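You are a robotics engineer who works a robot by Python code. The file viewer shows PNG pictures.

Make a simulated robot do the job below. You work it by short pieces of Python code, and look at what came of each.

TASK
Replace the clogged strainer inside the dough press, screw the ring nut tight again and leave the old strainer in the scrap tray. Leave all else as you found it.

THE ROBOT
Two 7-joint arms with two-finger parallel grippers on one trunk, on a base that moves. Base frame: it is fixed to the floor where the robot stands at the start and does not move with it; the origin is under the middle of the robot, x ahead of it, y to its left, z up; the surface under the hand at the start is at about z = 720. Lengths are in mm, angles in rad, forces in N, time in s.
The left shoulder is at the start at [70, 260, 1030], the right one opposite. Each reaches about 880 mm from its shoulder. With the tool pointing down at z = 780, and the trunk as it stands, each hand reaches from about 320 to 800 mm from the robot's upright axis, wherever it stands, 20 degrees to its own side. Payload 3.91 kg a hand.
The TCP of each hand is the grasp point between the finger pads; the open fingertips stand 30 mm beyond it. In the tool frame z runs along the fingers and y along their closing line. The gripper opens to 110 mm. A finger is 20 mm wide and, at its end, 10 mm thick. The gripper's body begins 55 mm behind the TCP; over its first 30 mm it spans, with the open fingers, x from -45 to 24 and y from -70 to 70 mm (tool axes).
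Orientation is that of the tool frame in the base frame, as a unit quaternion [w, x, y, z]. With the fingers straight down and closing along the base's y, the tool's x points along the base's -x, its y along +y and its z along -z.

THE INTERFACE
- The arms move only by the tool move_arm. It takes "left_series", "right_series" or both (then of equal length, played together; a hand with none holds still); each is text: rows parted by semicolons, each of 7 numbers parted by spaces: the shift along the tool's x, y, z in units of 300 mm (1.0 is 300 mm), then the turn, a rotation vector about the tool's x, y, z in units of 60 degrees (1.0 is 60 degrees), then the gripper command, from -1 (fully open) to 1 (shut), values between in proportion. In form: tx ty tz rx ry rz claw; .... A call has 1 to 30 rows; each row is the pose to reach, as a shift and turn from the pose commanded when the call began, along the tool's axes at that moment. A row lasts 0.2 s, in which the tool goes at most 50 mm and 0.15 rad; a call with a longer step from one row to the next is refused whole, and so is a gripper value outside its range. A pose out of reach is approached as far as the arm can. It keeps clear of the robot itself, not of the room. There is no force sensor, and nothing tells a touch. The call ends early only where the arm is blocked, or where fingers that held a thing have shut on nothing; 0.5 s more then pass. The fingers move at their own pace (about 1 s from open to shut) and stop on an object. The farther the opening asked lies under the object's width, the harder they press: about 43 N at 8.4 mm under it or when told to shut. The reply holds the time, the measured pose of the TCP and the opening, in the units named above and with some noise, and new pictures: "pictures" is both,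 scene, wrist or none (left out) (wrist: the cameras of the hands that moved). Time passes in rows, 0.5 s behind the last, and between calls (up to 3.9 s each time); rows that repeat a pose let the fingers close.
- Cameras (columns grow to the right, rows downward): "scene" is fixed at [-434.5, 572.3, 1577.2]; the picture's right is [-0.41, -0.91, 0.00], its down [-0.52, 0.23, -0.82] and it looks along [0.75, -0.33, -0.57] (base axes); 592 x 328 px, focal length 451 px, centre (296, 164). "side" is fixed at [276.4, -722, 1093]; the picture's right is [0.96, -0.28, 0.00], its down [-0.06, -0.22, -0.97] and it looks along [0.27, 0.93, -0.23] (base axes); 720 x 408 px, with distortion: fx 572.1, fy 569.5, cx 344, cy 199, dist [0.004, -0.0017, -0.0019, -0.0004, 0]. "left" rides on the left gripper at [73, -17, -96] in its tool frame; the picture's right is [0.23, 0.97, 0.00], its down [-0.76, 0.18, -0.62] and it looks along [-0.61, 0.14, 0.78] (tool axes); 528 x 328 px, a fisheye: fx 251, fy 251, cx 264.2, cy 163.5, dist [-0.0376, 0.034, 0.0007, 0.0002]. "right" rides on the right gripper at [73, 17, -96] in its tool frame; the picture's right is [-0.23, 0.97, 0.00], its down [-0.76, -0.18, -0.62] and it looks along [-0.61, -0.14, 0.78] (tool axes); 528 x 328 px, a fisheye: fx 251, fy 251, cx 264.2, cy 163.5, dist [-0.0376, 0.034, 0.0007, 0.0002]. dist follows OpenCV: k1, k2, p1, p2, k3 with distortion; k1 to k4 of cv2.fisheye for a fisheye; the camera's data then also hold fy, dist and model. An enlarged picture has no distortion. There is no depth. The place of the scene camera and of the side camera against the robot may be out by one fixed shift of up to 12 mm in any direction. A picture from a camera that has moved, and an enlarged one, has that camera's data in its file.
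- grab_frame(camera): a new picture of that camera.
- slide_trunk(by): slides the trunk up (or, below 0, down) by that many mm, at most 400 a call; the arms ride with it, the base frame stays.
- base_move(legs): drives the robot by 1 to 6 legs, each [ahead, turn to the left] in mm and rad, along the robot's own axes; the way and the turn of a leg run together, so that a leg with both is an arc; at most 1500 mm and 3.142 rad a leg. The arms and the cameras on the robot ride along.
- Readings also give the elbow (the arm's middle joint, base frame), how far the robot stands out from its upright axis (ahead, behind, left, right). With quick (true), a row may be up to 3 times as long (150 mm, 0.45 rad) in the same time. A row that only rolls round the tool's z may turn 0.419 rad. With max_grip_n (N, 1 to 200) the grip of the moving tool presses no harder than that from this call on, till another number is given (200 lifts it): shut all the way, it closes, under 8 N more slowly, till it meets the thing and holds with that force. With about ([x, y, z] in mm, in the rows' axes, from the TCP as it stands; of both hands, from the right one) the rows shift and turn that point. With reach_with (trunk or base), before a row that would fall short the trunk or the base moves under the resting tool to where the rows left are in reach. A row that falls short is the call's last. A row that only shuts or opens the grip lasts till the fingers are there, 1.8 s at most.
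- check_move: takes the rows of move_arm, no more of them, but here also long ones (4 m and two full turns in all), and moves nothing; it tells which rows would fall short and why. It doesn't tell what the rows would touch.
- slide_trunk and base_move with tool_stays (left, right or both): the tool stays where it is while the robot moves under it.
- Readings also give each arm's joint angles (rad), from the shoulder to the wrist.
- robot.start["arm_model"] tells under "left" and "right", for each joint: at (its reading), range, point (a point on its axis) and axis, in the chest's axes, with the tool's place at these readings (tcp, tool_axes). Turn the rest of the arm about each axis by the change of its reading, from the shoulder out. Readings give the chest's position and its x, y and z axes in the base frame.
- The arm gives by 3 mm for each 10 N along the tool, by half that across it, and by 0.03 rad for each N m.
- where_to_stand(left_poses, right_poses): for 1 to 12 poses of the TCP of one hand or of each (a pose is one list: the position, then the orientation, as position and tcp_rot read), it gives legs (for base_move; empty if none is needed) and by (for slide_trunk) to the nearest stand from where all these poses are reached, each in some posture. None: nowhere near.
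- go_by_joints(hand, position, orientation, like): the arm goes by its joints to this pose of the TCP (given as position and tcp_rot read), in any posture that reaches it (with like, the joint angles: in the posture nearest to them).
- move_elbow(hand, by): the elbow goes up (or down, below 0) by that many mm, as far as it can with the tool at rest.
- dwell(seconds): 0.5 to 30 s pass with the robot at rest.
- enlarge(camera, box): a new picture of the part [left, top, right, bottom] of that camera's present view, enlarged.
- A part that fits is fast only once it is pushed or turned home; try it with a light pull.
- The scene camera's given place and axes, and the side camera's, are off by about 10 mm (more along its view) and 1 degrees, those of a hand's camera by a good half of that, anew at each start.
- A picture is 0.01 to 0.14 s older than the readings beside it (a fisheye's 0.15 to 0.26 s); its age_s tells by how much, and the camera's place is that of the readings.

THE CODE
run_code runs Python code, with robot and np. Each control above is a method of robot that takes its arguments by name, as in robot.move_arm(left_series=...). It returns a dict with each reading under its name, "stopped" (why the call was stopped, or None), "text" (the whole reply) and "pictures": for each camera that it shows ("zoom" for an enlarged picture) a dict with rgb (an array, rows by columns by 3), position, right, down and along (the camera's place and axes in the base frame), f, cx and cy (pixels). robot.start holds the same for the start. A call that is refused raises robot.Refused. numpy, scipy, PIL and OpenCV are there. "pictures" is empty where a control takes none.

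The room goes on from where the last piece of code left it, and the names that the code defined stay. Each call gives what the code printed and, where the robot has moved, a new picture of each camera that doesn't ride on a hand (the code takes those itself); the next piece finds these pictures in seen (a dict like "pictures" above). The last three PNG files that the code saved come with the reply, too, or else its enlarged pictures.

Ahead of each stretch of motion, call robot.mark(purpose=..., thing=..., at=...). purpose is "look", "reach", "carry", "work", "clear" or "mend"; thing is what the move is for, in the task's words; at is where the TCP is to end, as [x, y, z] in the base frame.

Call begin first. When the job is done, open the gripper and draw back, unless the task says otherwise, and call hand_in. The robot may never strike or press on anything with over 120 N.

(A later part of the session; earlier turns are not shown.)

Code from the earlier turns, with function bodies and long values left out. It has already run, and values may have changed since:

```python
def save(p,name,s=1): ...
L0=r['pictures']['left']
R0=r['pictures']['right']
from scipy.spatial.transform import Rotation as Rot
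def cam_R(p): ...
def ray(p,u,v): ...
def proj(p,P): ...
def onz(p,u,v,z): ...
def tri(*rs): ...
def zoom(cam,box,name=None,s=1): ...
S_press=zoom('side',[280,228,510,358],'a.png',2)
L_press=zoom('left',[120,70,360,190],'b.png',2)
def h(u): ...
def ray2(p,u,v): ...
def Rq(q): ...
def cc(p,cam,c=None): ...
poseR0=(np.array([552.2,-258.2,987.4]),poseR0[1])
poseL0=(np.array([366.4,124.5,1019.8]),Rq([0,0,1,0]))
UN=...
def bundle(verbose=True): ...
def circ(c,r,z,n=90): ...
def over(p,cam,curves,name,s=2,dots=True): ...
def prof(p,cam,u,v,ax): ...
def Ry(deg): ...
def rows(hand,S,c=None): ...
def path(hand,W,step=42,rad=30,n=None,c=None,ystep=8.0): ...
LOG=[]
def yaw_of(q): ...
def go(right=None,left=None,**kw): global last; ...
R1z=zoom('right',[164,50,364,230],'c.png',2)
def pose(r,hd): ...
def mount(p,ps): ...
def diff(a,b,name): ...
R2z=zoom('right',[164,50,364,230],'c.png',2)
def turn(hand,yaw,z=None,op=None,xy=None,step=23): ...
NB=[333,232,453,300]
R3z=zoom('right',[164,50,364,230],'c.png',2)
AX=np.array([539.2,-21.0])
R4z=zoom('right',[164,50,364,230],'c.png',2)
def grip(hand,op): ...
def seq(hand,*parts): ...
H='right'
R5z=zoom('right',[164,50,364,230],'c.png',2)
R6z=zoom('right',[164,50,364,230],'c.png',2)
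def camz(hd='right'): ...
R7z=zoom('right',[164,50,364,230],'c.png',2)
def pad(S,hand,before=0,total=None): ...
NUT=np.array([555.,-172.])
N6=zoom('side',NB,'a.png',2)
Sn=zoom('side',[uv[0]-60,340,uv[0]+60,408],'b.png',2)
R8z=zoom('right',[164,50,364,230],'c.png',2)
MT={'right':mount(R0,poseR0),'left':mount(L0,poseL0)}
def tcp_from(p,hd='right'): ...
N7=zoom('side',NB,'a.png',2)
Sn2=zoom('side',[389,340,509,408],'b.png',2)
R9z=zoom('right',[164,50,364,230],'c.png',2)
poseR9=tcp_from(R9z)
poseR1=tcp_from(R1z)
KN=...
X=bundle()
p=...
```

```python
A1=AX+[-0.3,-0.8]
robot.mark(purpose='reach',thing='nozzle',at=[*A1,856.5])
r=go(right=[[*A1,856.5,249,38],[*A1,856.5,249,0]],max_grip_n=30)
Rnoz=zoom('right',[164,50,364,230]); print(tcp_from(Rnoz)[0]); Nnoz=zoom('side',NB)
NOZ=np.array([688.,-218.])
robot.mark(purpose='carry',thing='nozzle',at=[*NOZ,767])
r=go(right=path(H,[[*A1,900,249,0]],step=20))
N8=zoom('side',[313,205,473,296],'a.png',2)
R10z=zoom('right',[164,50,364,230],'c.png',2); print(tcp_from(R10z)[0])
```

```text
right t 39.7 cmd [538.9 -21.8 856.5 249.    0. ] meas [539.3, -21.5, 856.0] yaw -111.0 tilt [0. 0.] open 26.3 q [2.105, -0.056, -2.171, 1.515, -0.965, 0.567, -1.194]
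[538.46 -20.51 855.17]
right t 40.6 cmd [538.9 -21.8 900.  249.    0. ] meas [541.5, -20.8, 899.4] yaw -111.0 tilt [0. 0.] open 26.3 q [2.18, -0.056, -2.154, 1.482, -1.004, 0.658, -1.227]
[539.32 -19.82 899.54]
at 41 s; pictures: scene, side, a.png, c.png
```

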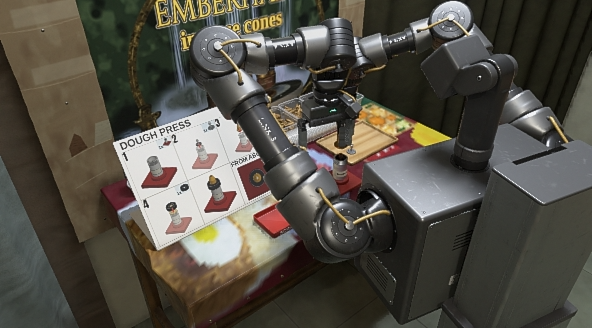

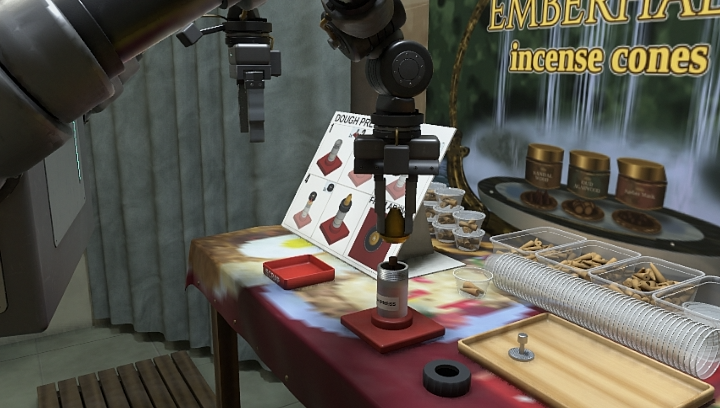

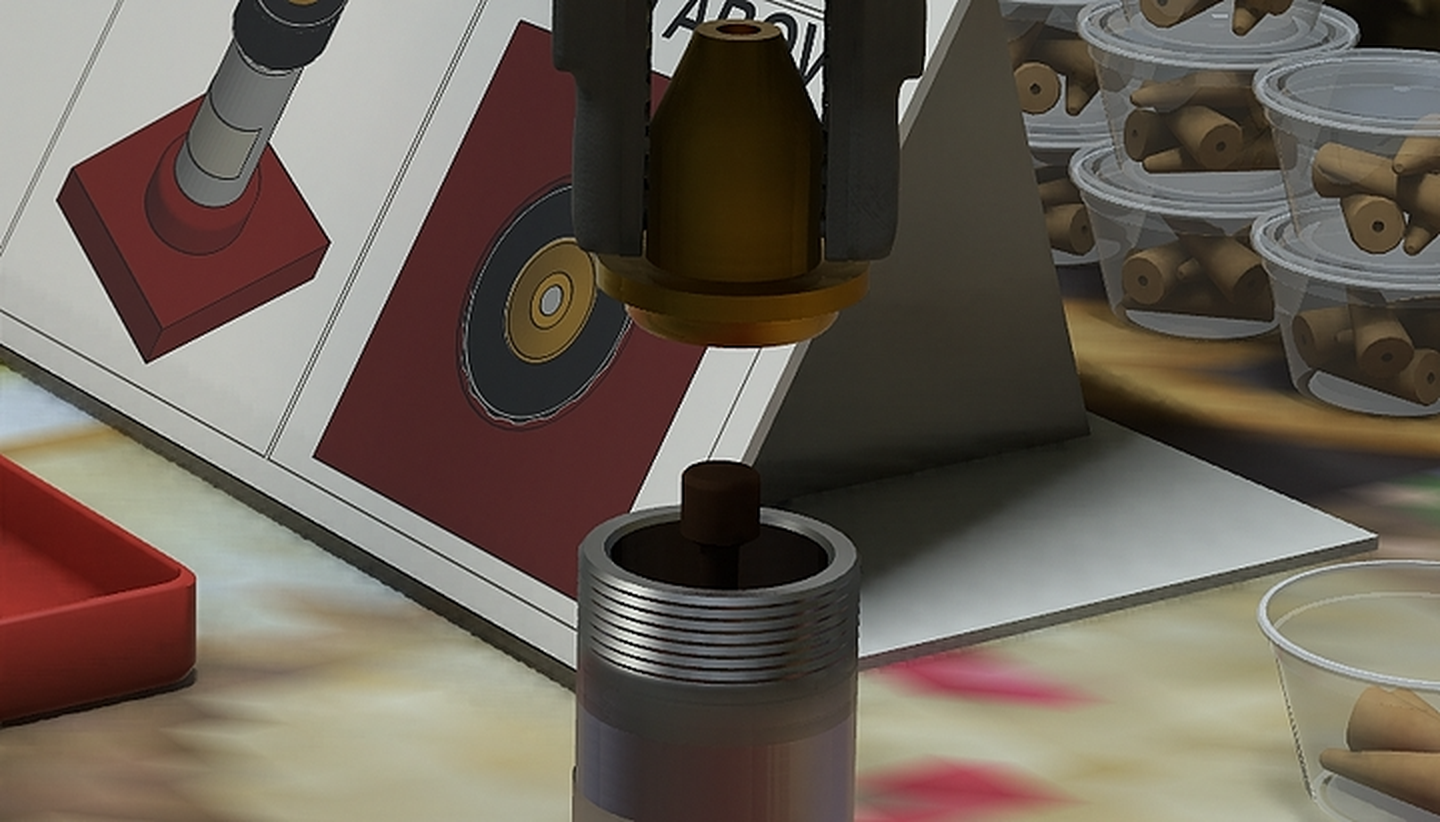

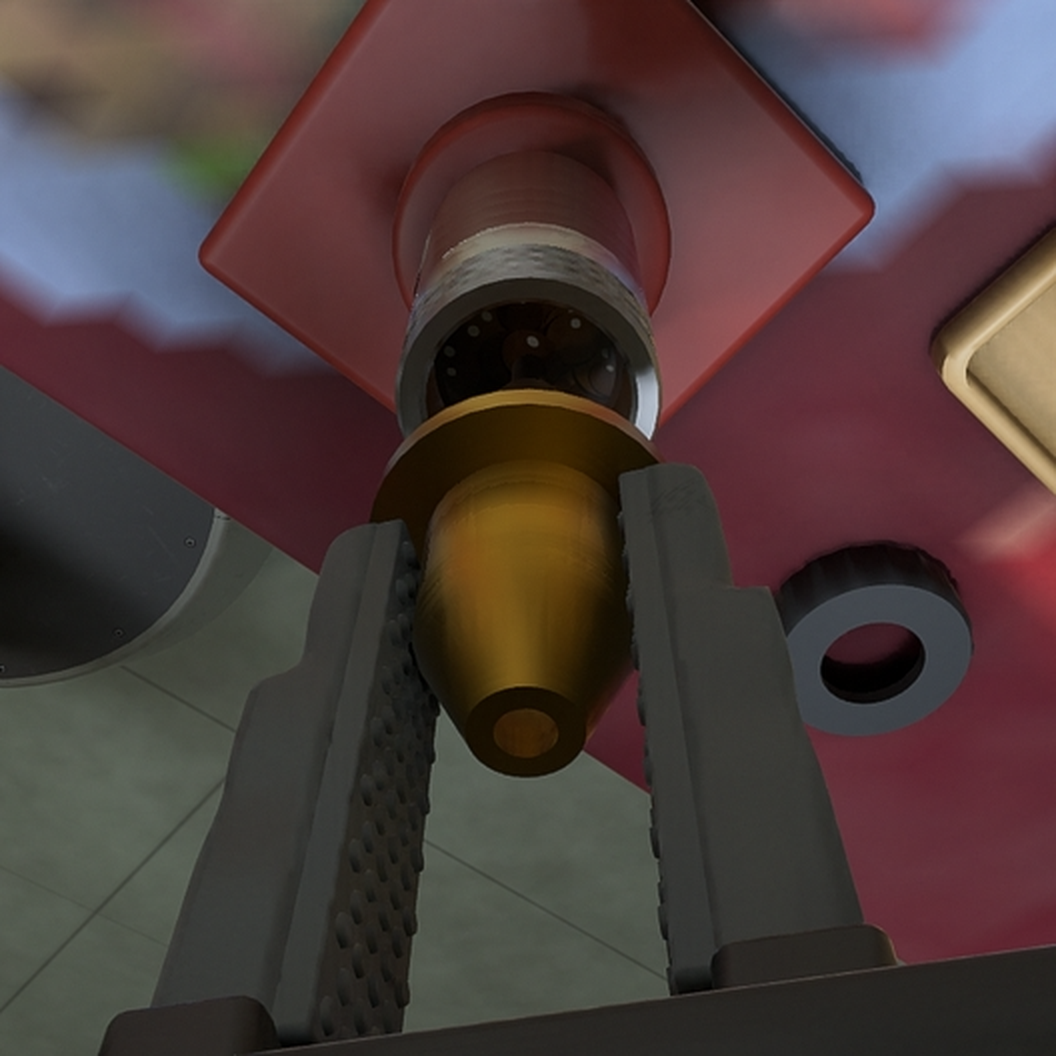

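```python
AXv=X['tip'][:2]
for n,uv in dict(kTL=(682,472),kTR=(761,474),kBL=(681,532),kBR=(760,534),rimL=(582,548),rimR=(858,554),boreL=(611,555),boreR=(829,559),chL=(604,548),chR=(836,553),flBL=(596,283),flBR=(868,290),spL=(626,309),spR=(838,314),spBL=(633,320),tipL=(696,30),tipR=(783,32)).items():
    print(n,prof(N8,'side',*uv,AXv))
cv=[circ(AXv,17,817.8),circ(AXv,21,818.8),circ(AXv,6,831),circ(AXv,6,821.3),circ(AXv+[1,0],15.3,856.3)]
over(N8,'side',cv,'a.png'); over(R10z,'right',cv[:2],'b.png')
Cb=zoom('scene',[292,125,392,181],'c.png',2)
print('nut',tri(ray2(cc(Sn2,'side'),696,369),ray2(cc(R10z,'right'),873,663)))
print('scrap',[onz(cc(L_press,'left'),h(u),h(v),739) for u,v in[(724,365),(978,367),(938,580),(724,583)]])
print(tri(ray2(cc(L_press,'left'),727,580),ray2(cc(S_press,'side'),342,260)),tri(ray2(cc(L_press,'left'),730,368),ray2(cc(S_press,'side'),28,326)),tri(ray2(cc(L_press,'left'),915,548),ray2(cc(S_press,'side'),180,220)))
```

```text
kTL (6.4, 831.3)
kTR (5.8, 831.3)
kBL (6.4, 821.4)
kBR (5.8, 821.4)
rimL (21.7, 818.6)
rimR (21.0, 818.7)
boreL (17.2, 817.5)
boreR (16.6, 817.7)
chL (18.3, 818.6)
chR (17.6, 818.7)
flBL (19.9, 861.8)
flBR (21.7, 861.6)
spL (15.3, 857.6)
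spR (17.2, 857.6)
spBL (14.2, 855.9)
tipL (5.1, 902.1)
tipR (8.0, 902.0)
nut (array([ 552.58, -170.44,  737.54]), [0.6, 0.6])
scrap [array([415.39, 162.14, 739.  ]), array([393.34, 261.08, 739.  ]), array([489.85, 286.08, 739.  ]), array([513.85, 189.66, 739.  ])]
(array([509.76, 190.02, 741.19]), [0.8, 0.8]) (array([415.25, 164.39, 741.55]), [0.1, 0.1]) (array([481.5 , 274.32, 726.55]), [0.9, 0.9])
at 41 s; pictures: a.png, b.png, c.png
```

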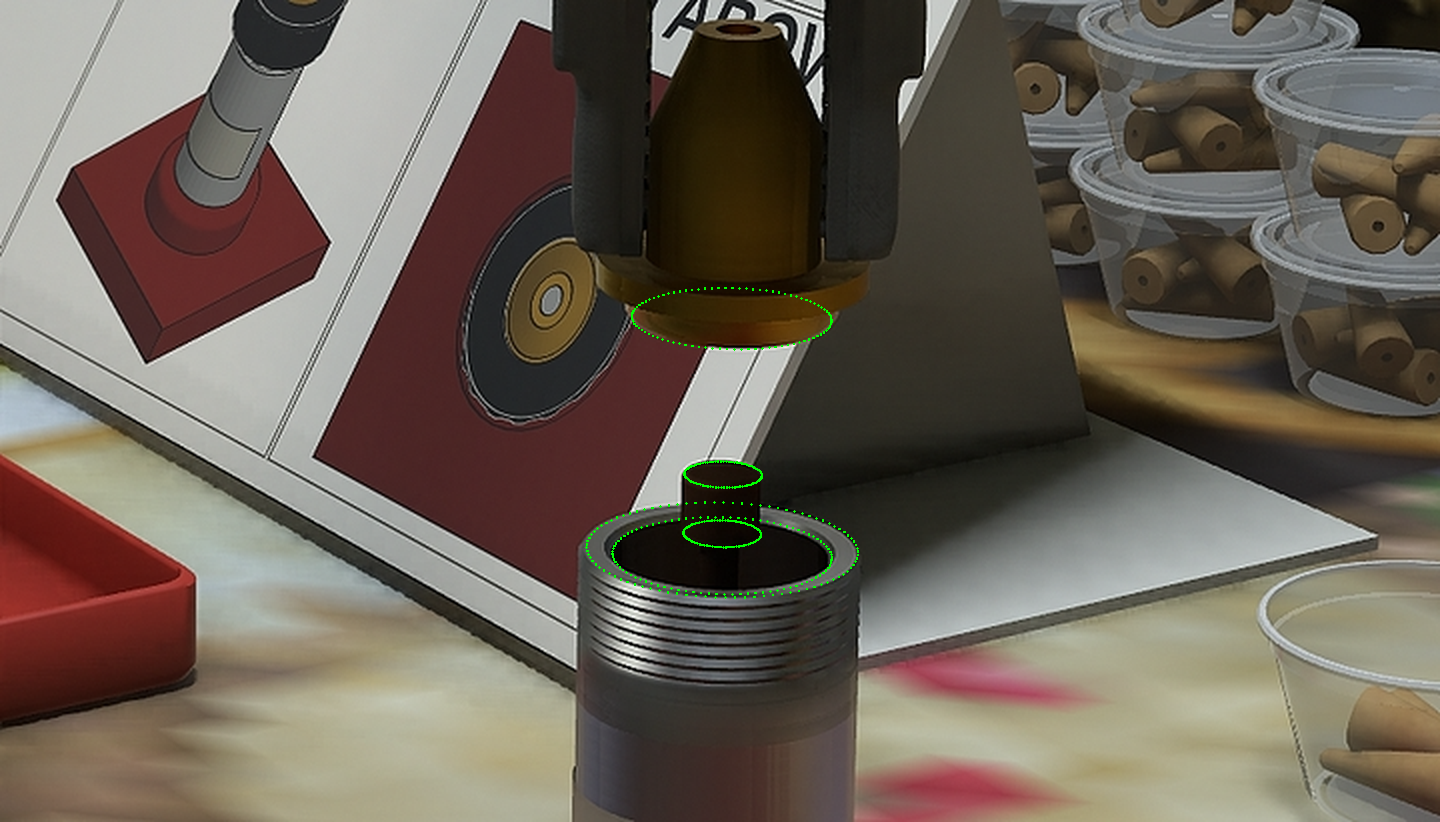

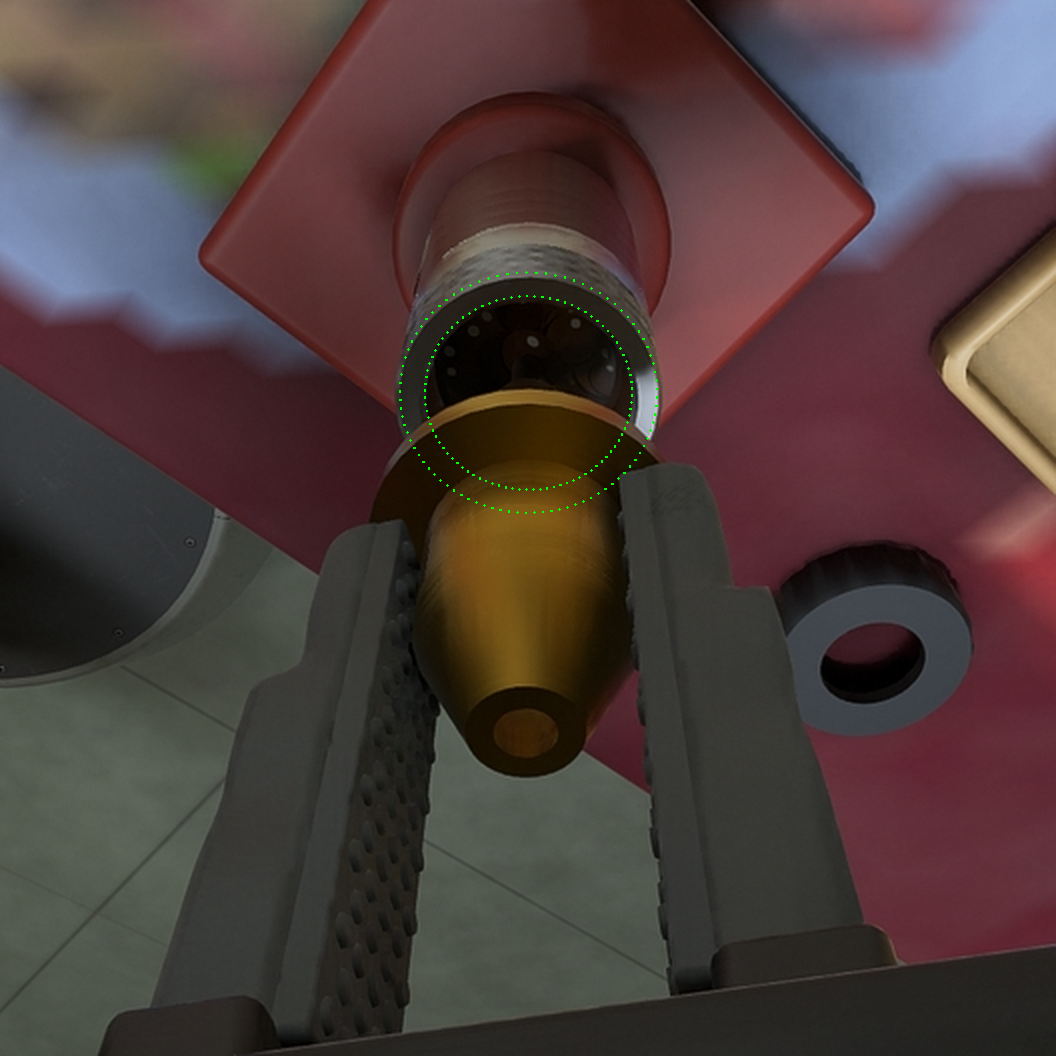

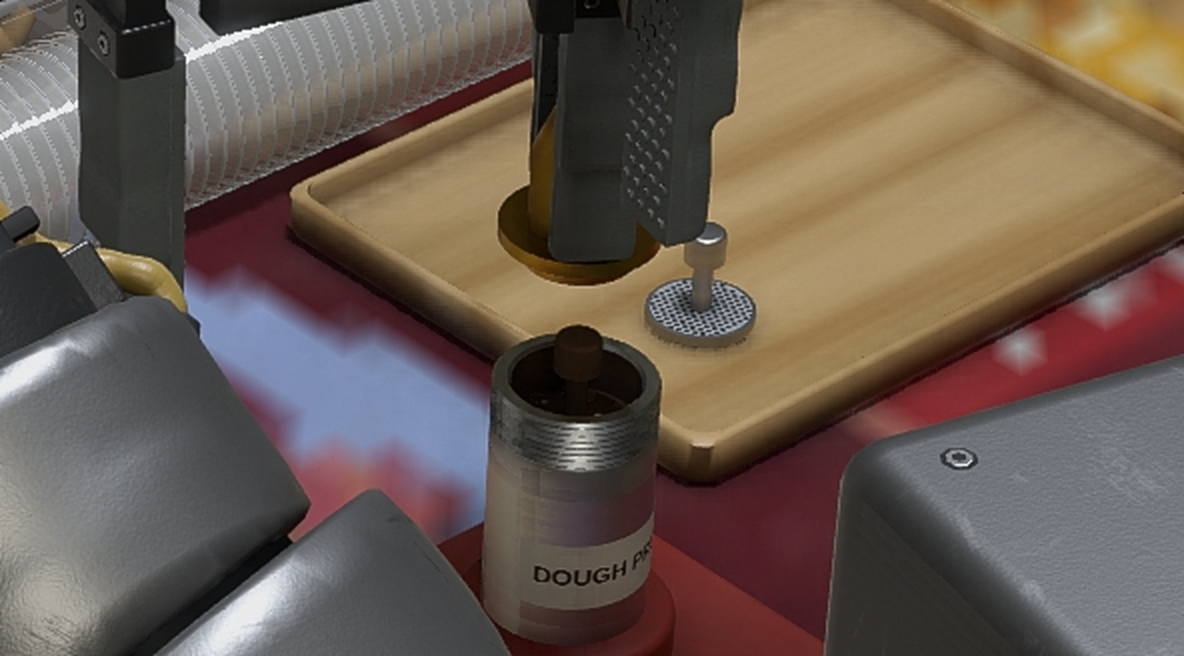

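```python
AL=np.array([538.5,-20.7])
SR=path('right',[[*NOZ,885,249,0],[*NOZ,767,249,0]],rad=80,step=38)
SL=path('left',[[*AL,915,60,38],[*AL,855,60,34]],rad=35,step=38,ystep=8.2)
n=max(len(SR),len(SL)+2)
SR=path('right',[[*NOZ,885,249,0],[*NOZ,767,249,0]],rad=80,n=n)
SL=pad(SL,'left',n-len(SL))
print(np.c_[np.array(SR),np.array(SL),np.linalg.norm((np.array(SR)-np.array(SL))[:,:2],axis=1)])
t=robot.check_move(right_series=rows('right',SR),left_series=rows('left',SL))['text']; print(t)
if t.startswith('every'):
    robot.mark(purpose='carry',thing='nozzle',at=[*NOZ,766])
    r=go(right=SR,left=SL)
    N9=zoom('side',NB,'a.png',2)
    Sz=zoom('side',[480,310,640,400],'b.png',2)
    L1z=zoom('left',[164,50,364,230],'c.png',2); R11z=zoom('right',[164,50,364,230]); print(tcp_from(R11z)[0],mount(L1z,pose(r,'left'))[0])
```

```text
[[ 547.44  -33.03  899.14  249.      0.    366.4   124.4  1019.7     0.    110.    239.91]
 [ 564.51  -55.5   897.42  249.      0.    366.4   124.4  1019.7     0.    110.    267.6 ]
 [ 583.28  -80.21  895.53  249.      0.    376.72  115.7  1013.42    3.6   105.68  284.69]
 [ 602.06 -104.92  893.65  249.      0.    397.36   98.3  1000.87   10.79   97.05  288.45]
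 [ 620.84 -129.63  891.76  249.      0.    420.06   79.16  987.06   18.71   87.55  289.66]
 [ 639.62 -154.34  889.87  249.      0.    442.76   60.02  973.25   26.62   78.05  291.04]
 [ 658.18 -178.76  885.14  249.      0.    465.46   40.88  959.44   34.54   68.56  292.2 ]
 [ 675.14 -201.08  872.25  249.      0.    488.16   21.74  945.62   42.45   59.06  290.88]
 [ 685.98 -215.34  847.48  249.      0.    510.86    2.6   931.81   50.36   49.56  279.57]
 [ 688.   -218.    816.75  249.      0.    532.39  -15.55  912.06   57.87   40.11  255.35]
 [ 688.   -218.    789.8   249.      0.    538.5   -20.7   881.9    60.     35.79  247.54]
 [ 688.   -218.    773.22  249.      0.    538.5   -20.7   862.34   60.     34.49  247.54]
 [ 688.   -218.    767.    249.      0.    538.5   -20.7   855.     60.     34.    247.54]]
every row is in reach
right t 43.9 cmd [ 688. -218.  767.  249.    0.] meas [688.3, -219.8, 766.4] yaw -111.0 tilt [0. 0.] open 26.3 q [1.766, 0.093, -2.347, 0.806, -1.11, 0.651, -1.984]
left t 43.9 cmd [538.5 -20.7 855.   60.   34. ] meas [538.3, -20.7, 854.2] yaw 60.0 tilt [0.14 0.21] open 33.3 q [2.021, -0.134, -2.04, 1.367, -1.138, 0.539, -2.152]
[ 687.44 -218.58  766.03] [ 71.89 -18.57 -96.02]
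at 44 s; pictures: scene, side, a.png, b.png, c.png
```

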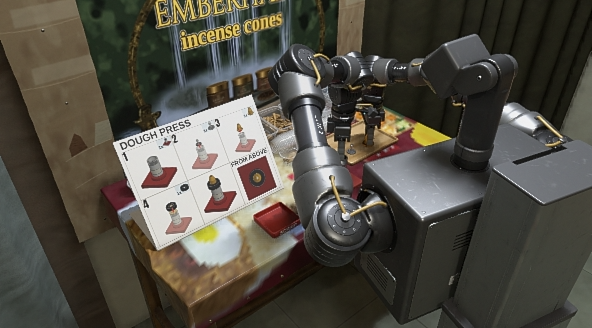

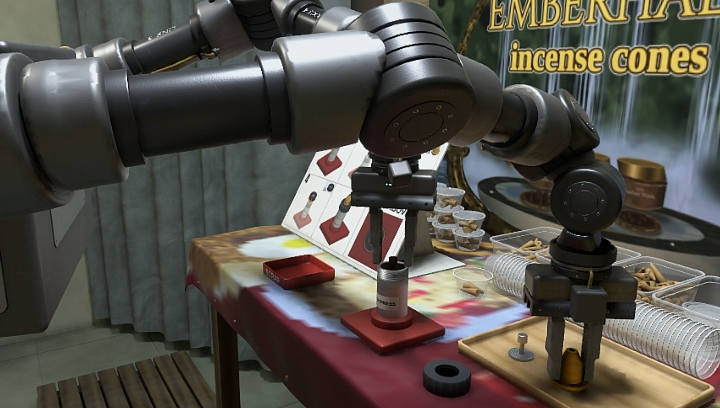

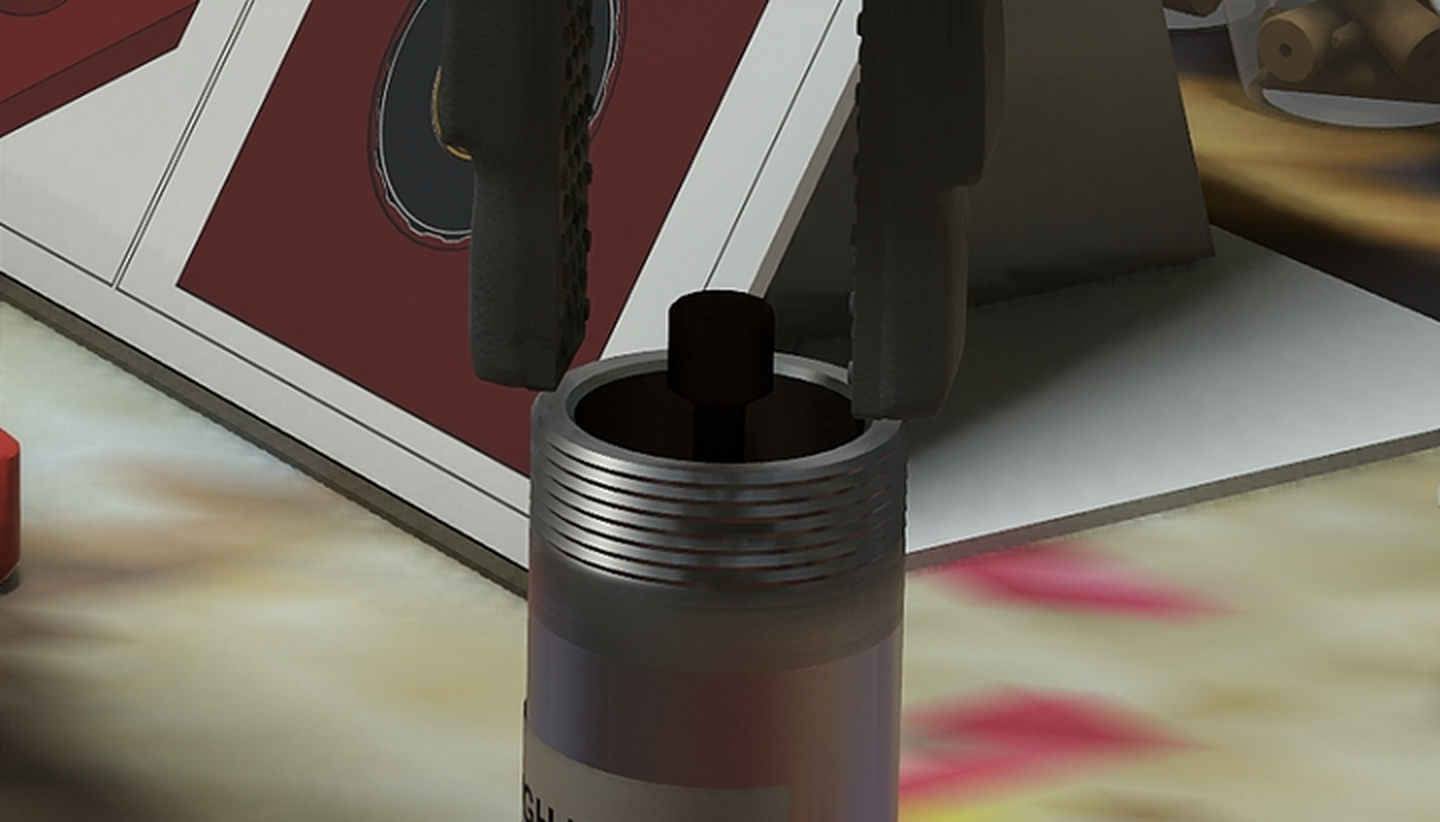

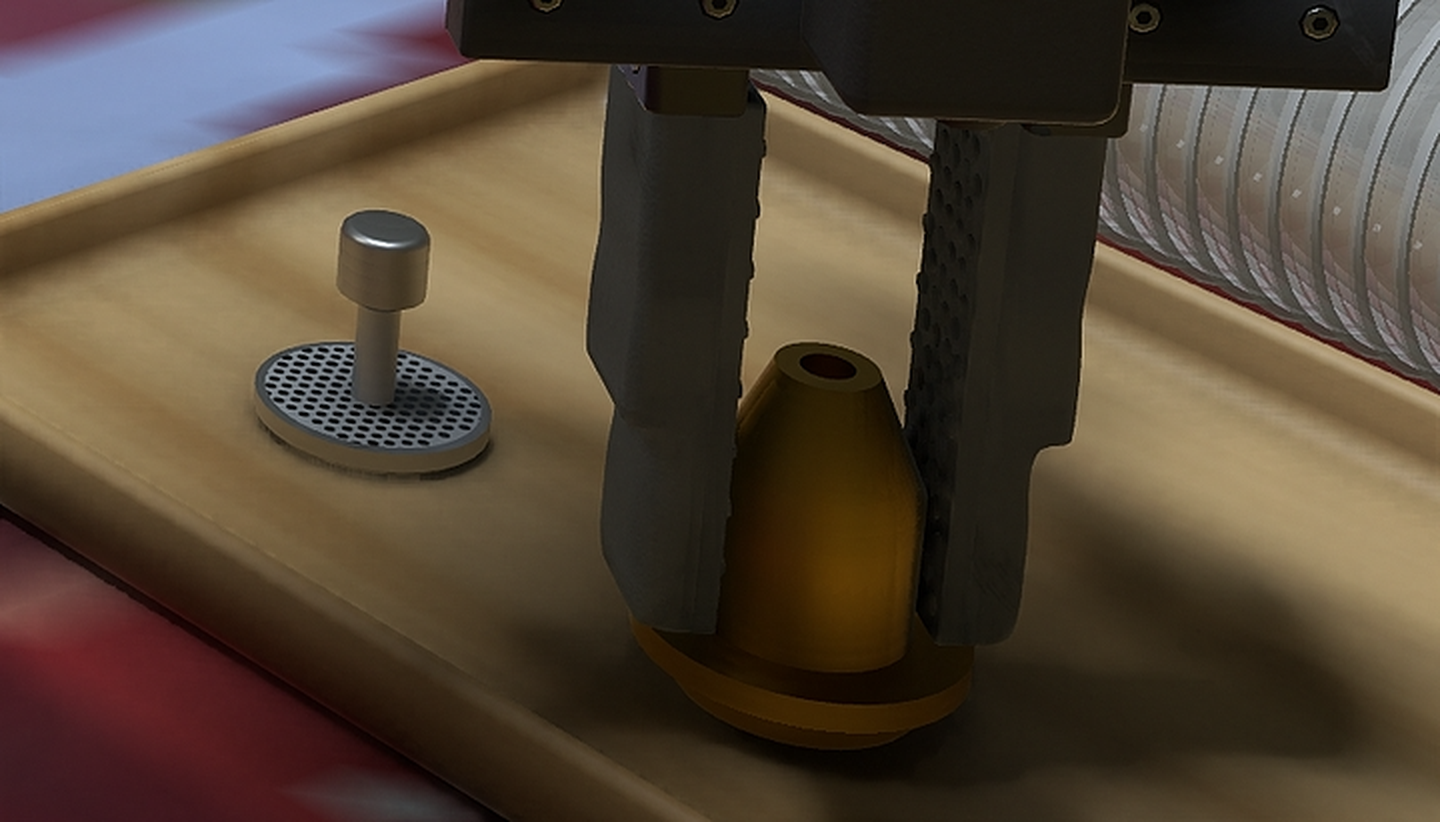

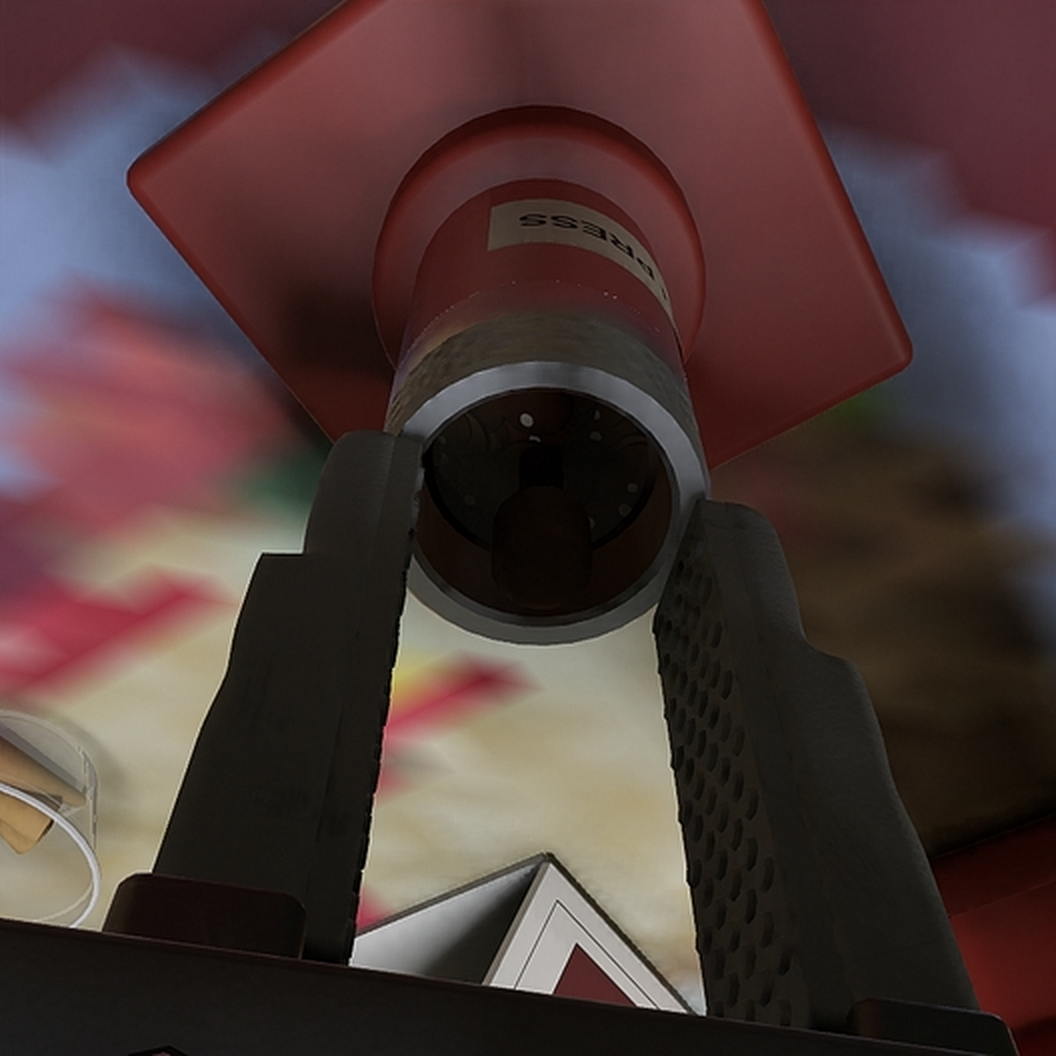

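```python
MT['left']=(np.array([72.7,-17.0,-96.0]),MT['left'][1])
def fitc(p,cam,uvs,z):
    Q=np.array([onz(cc(p,cam),h(u),h(v),z) for u,v in uvs])[:,:2]
    s=np.linalg.lstsq(np.c_[2*Q,np.ones(len(Q))],(Q**2).sum(1),rcond=None)[0]
    return np.r_[s[:2],z],np.sqrt(s[2]+s[:2]@s[:2])
c,rr=fitc(L1z,'left',[(545,389),(672,508),(545,620),(440,436),(420,560),(640,585)],817.7); P,R=tcp_from(L1z,'left'); off=R.inv().apply(c-P); print(c,rr,P,off)
print(tri(ray2(cc(Sz,'side'),828,366),ray2(cc(R11z,'right'),526,732)))
if np.hypot(*off[:2])<3.5:
    robot.mark(purpose='reach',thing='old strainer',at=[*AL,854])
    r=go(right=[[*NOZ,766,249,0],[*NOZ,766,249,46]],left=[[*AL,854,60,26],[*AL,854,60,0]],max_grip_n=30)
    N10=zoom('side',NB,'a.png',2)
    Sz2=zoom('side',[480,310,640,400]); diff(Sz,Sz2,'b.png')
    R12z=zoom('right',[164,50,364,230],'c.png',2); print(tcp_from(R12z)[0])
```

```text
[542.5  -21.44 817.7 ] 17.316597641569334 [539.94 -20.9  854.11] [-0.71 -2.5  36.41]
(array([ 687.02, -218.57,  768.76]), [0.6, 0.6])
right t 45.5 cmd [ 688. -218.  766.  249.   46.] meas [688.3, -218.5, 765.9] yaw -111.0 tilt [0. 0.] open 46.1 q [1.765, 0.089, -2.351, 0.798, -1.11, 0.656, -1.986]
left t 45.5 cmd [538.5 -20.7 854.   60.    0. ] meas [538.2, -20.7, 853.9] yaw 60.0 tilt [-0.06  0.1 ] open 11.0 q [2.019, -0.134, -2.04, 1.367, -1.136, 0.539, -2.152]
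[ 686.6  -218.39  765.71]
at 46 s; pictures: scene, side, a.png, b.png, c.png
```

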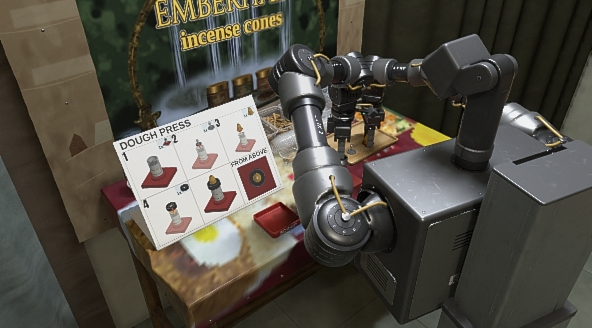

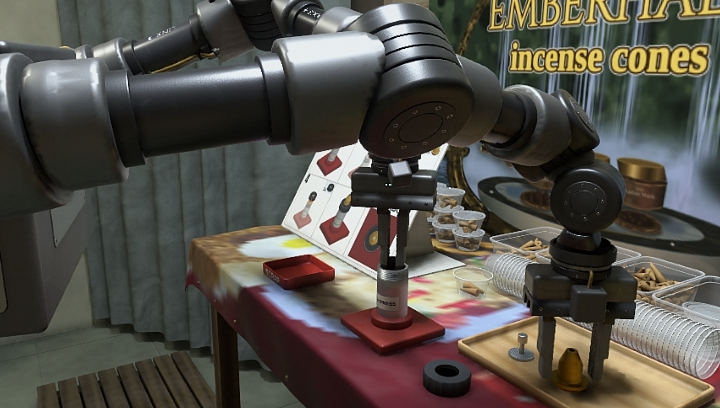

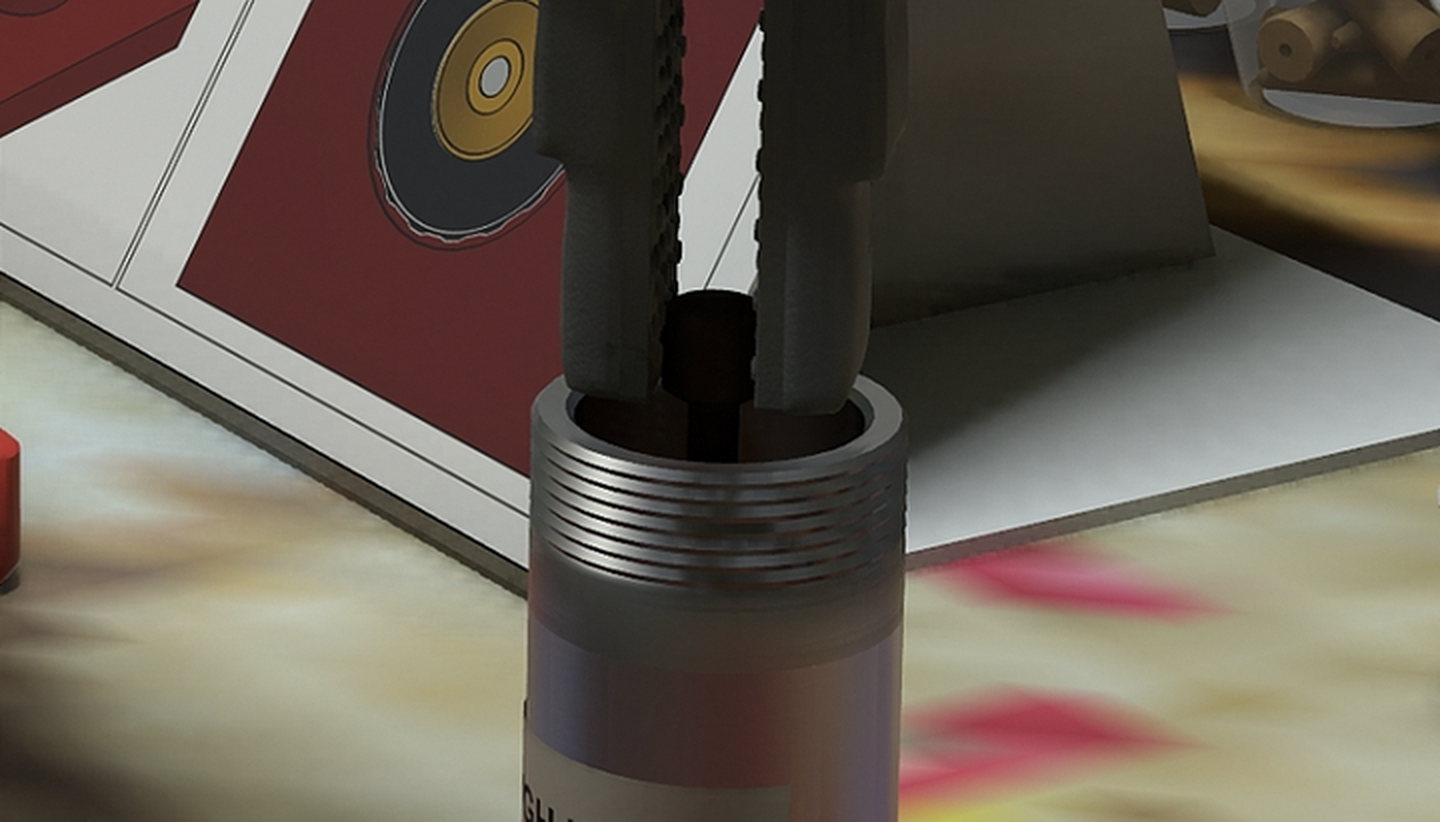

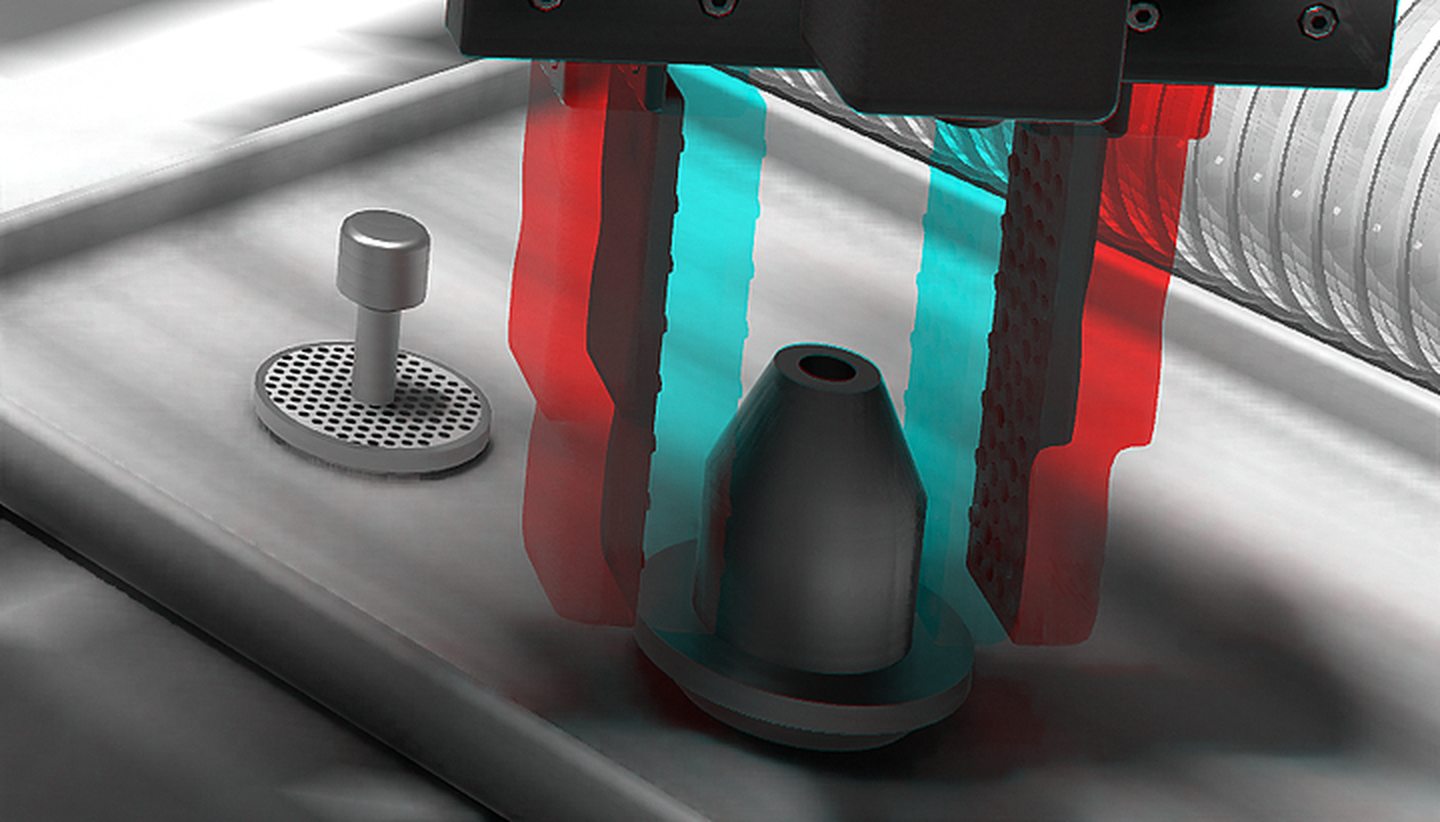

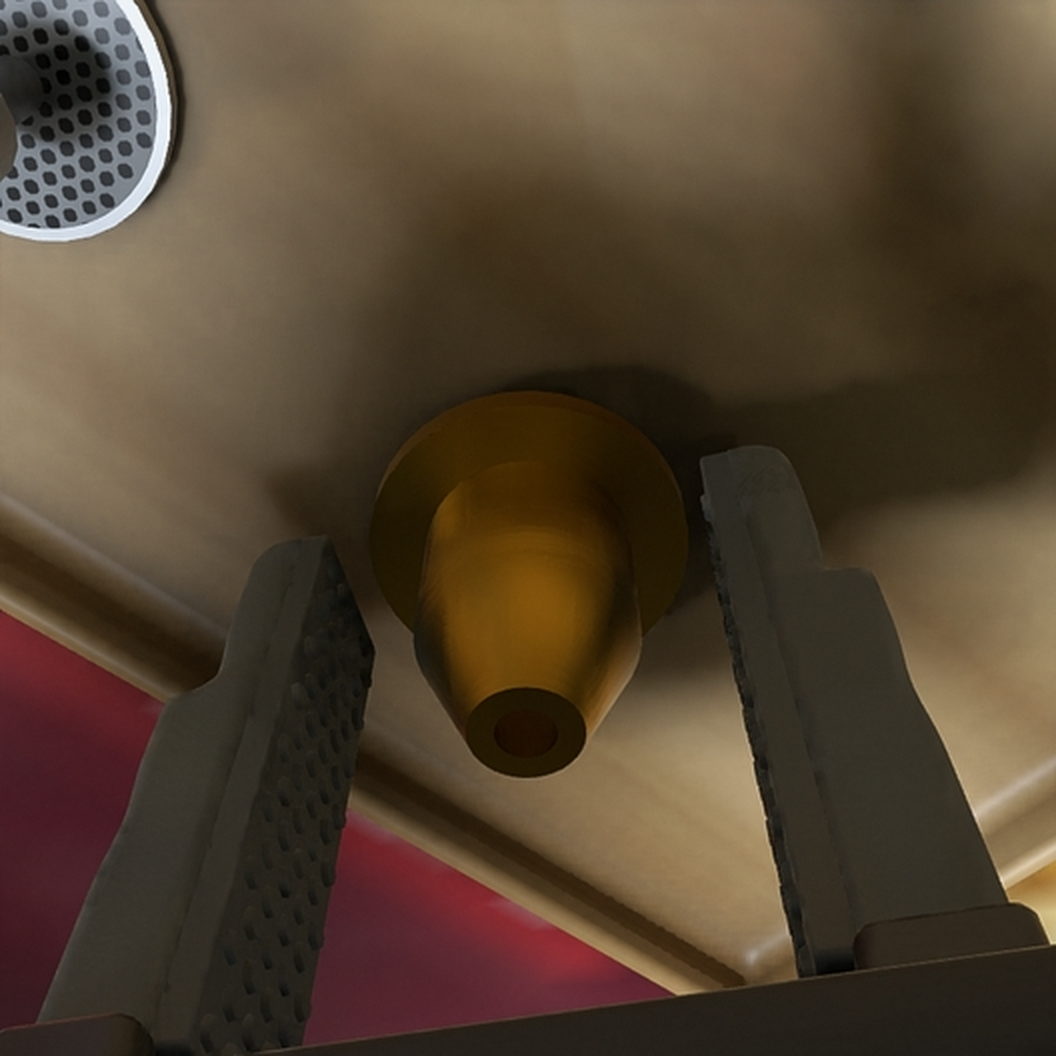

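```python
R13z=zoom('right',[100,10,220,130],'c.png',2)
SCR=np.array([453.,224.])
robot.mark(purpose='carry',thing='old strainer',at=[*SCR,775])
SL=path('left',[[*AL,890,60,0]],step=11)
SR=path('right',[[*NOZ,812,249,46]],n=len(SL))
r=go(right=SR,left=SL)
N11=zoom('side',[313,205,473,296],'a.png',2)
L2z=zoom('left',[194,50,334,190],'b.png',2)
```

```text
right t 47.1 cmd [ 688. -218.  812.  249.   46.] meas [687.1, -216.5, 812.1] yaw -110.9 tilt [0. 0.] open 46.1 q [1.829, 0.08, -2.325, 0.782, -1.206, 0.693, -2.046]
left t 47.1 cmd [538.5 -20.7 890.   60.    0. ] meas [538.2, -22.2, 889.3] yaw 60.0 tilt [0.04 0.16] open 11.0 q [2.086, -0.14, -2.026, 1.342, -1.169, 0.613, -2.178]
at 47 s; pictures: scene, side, c.png, a.png, b.png
```

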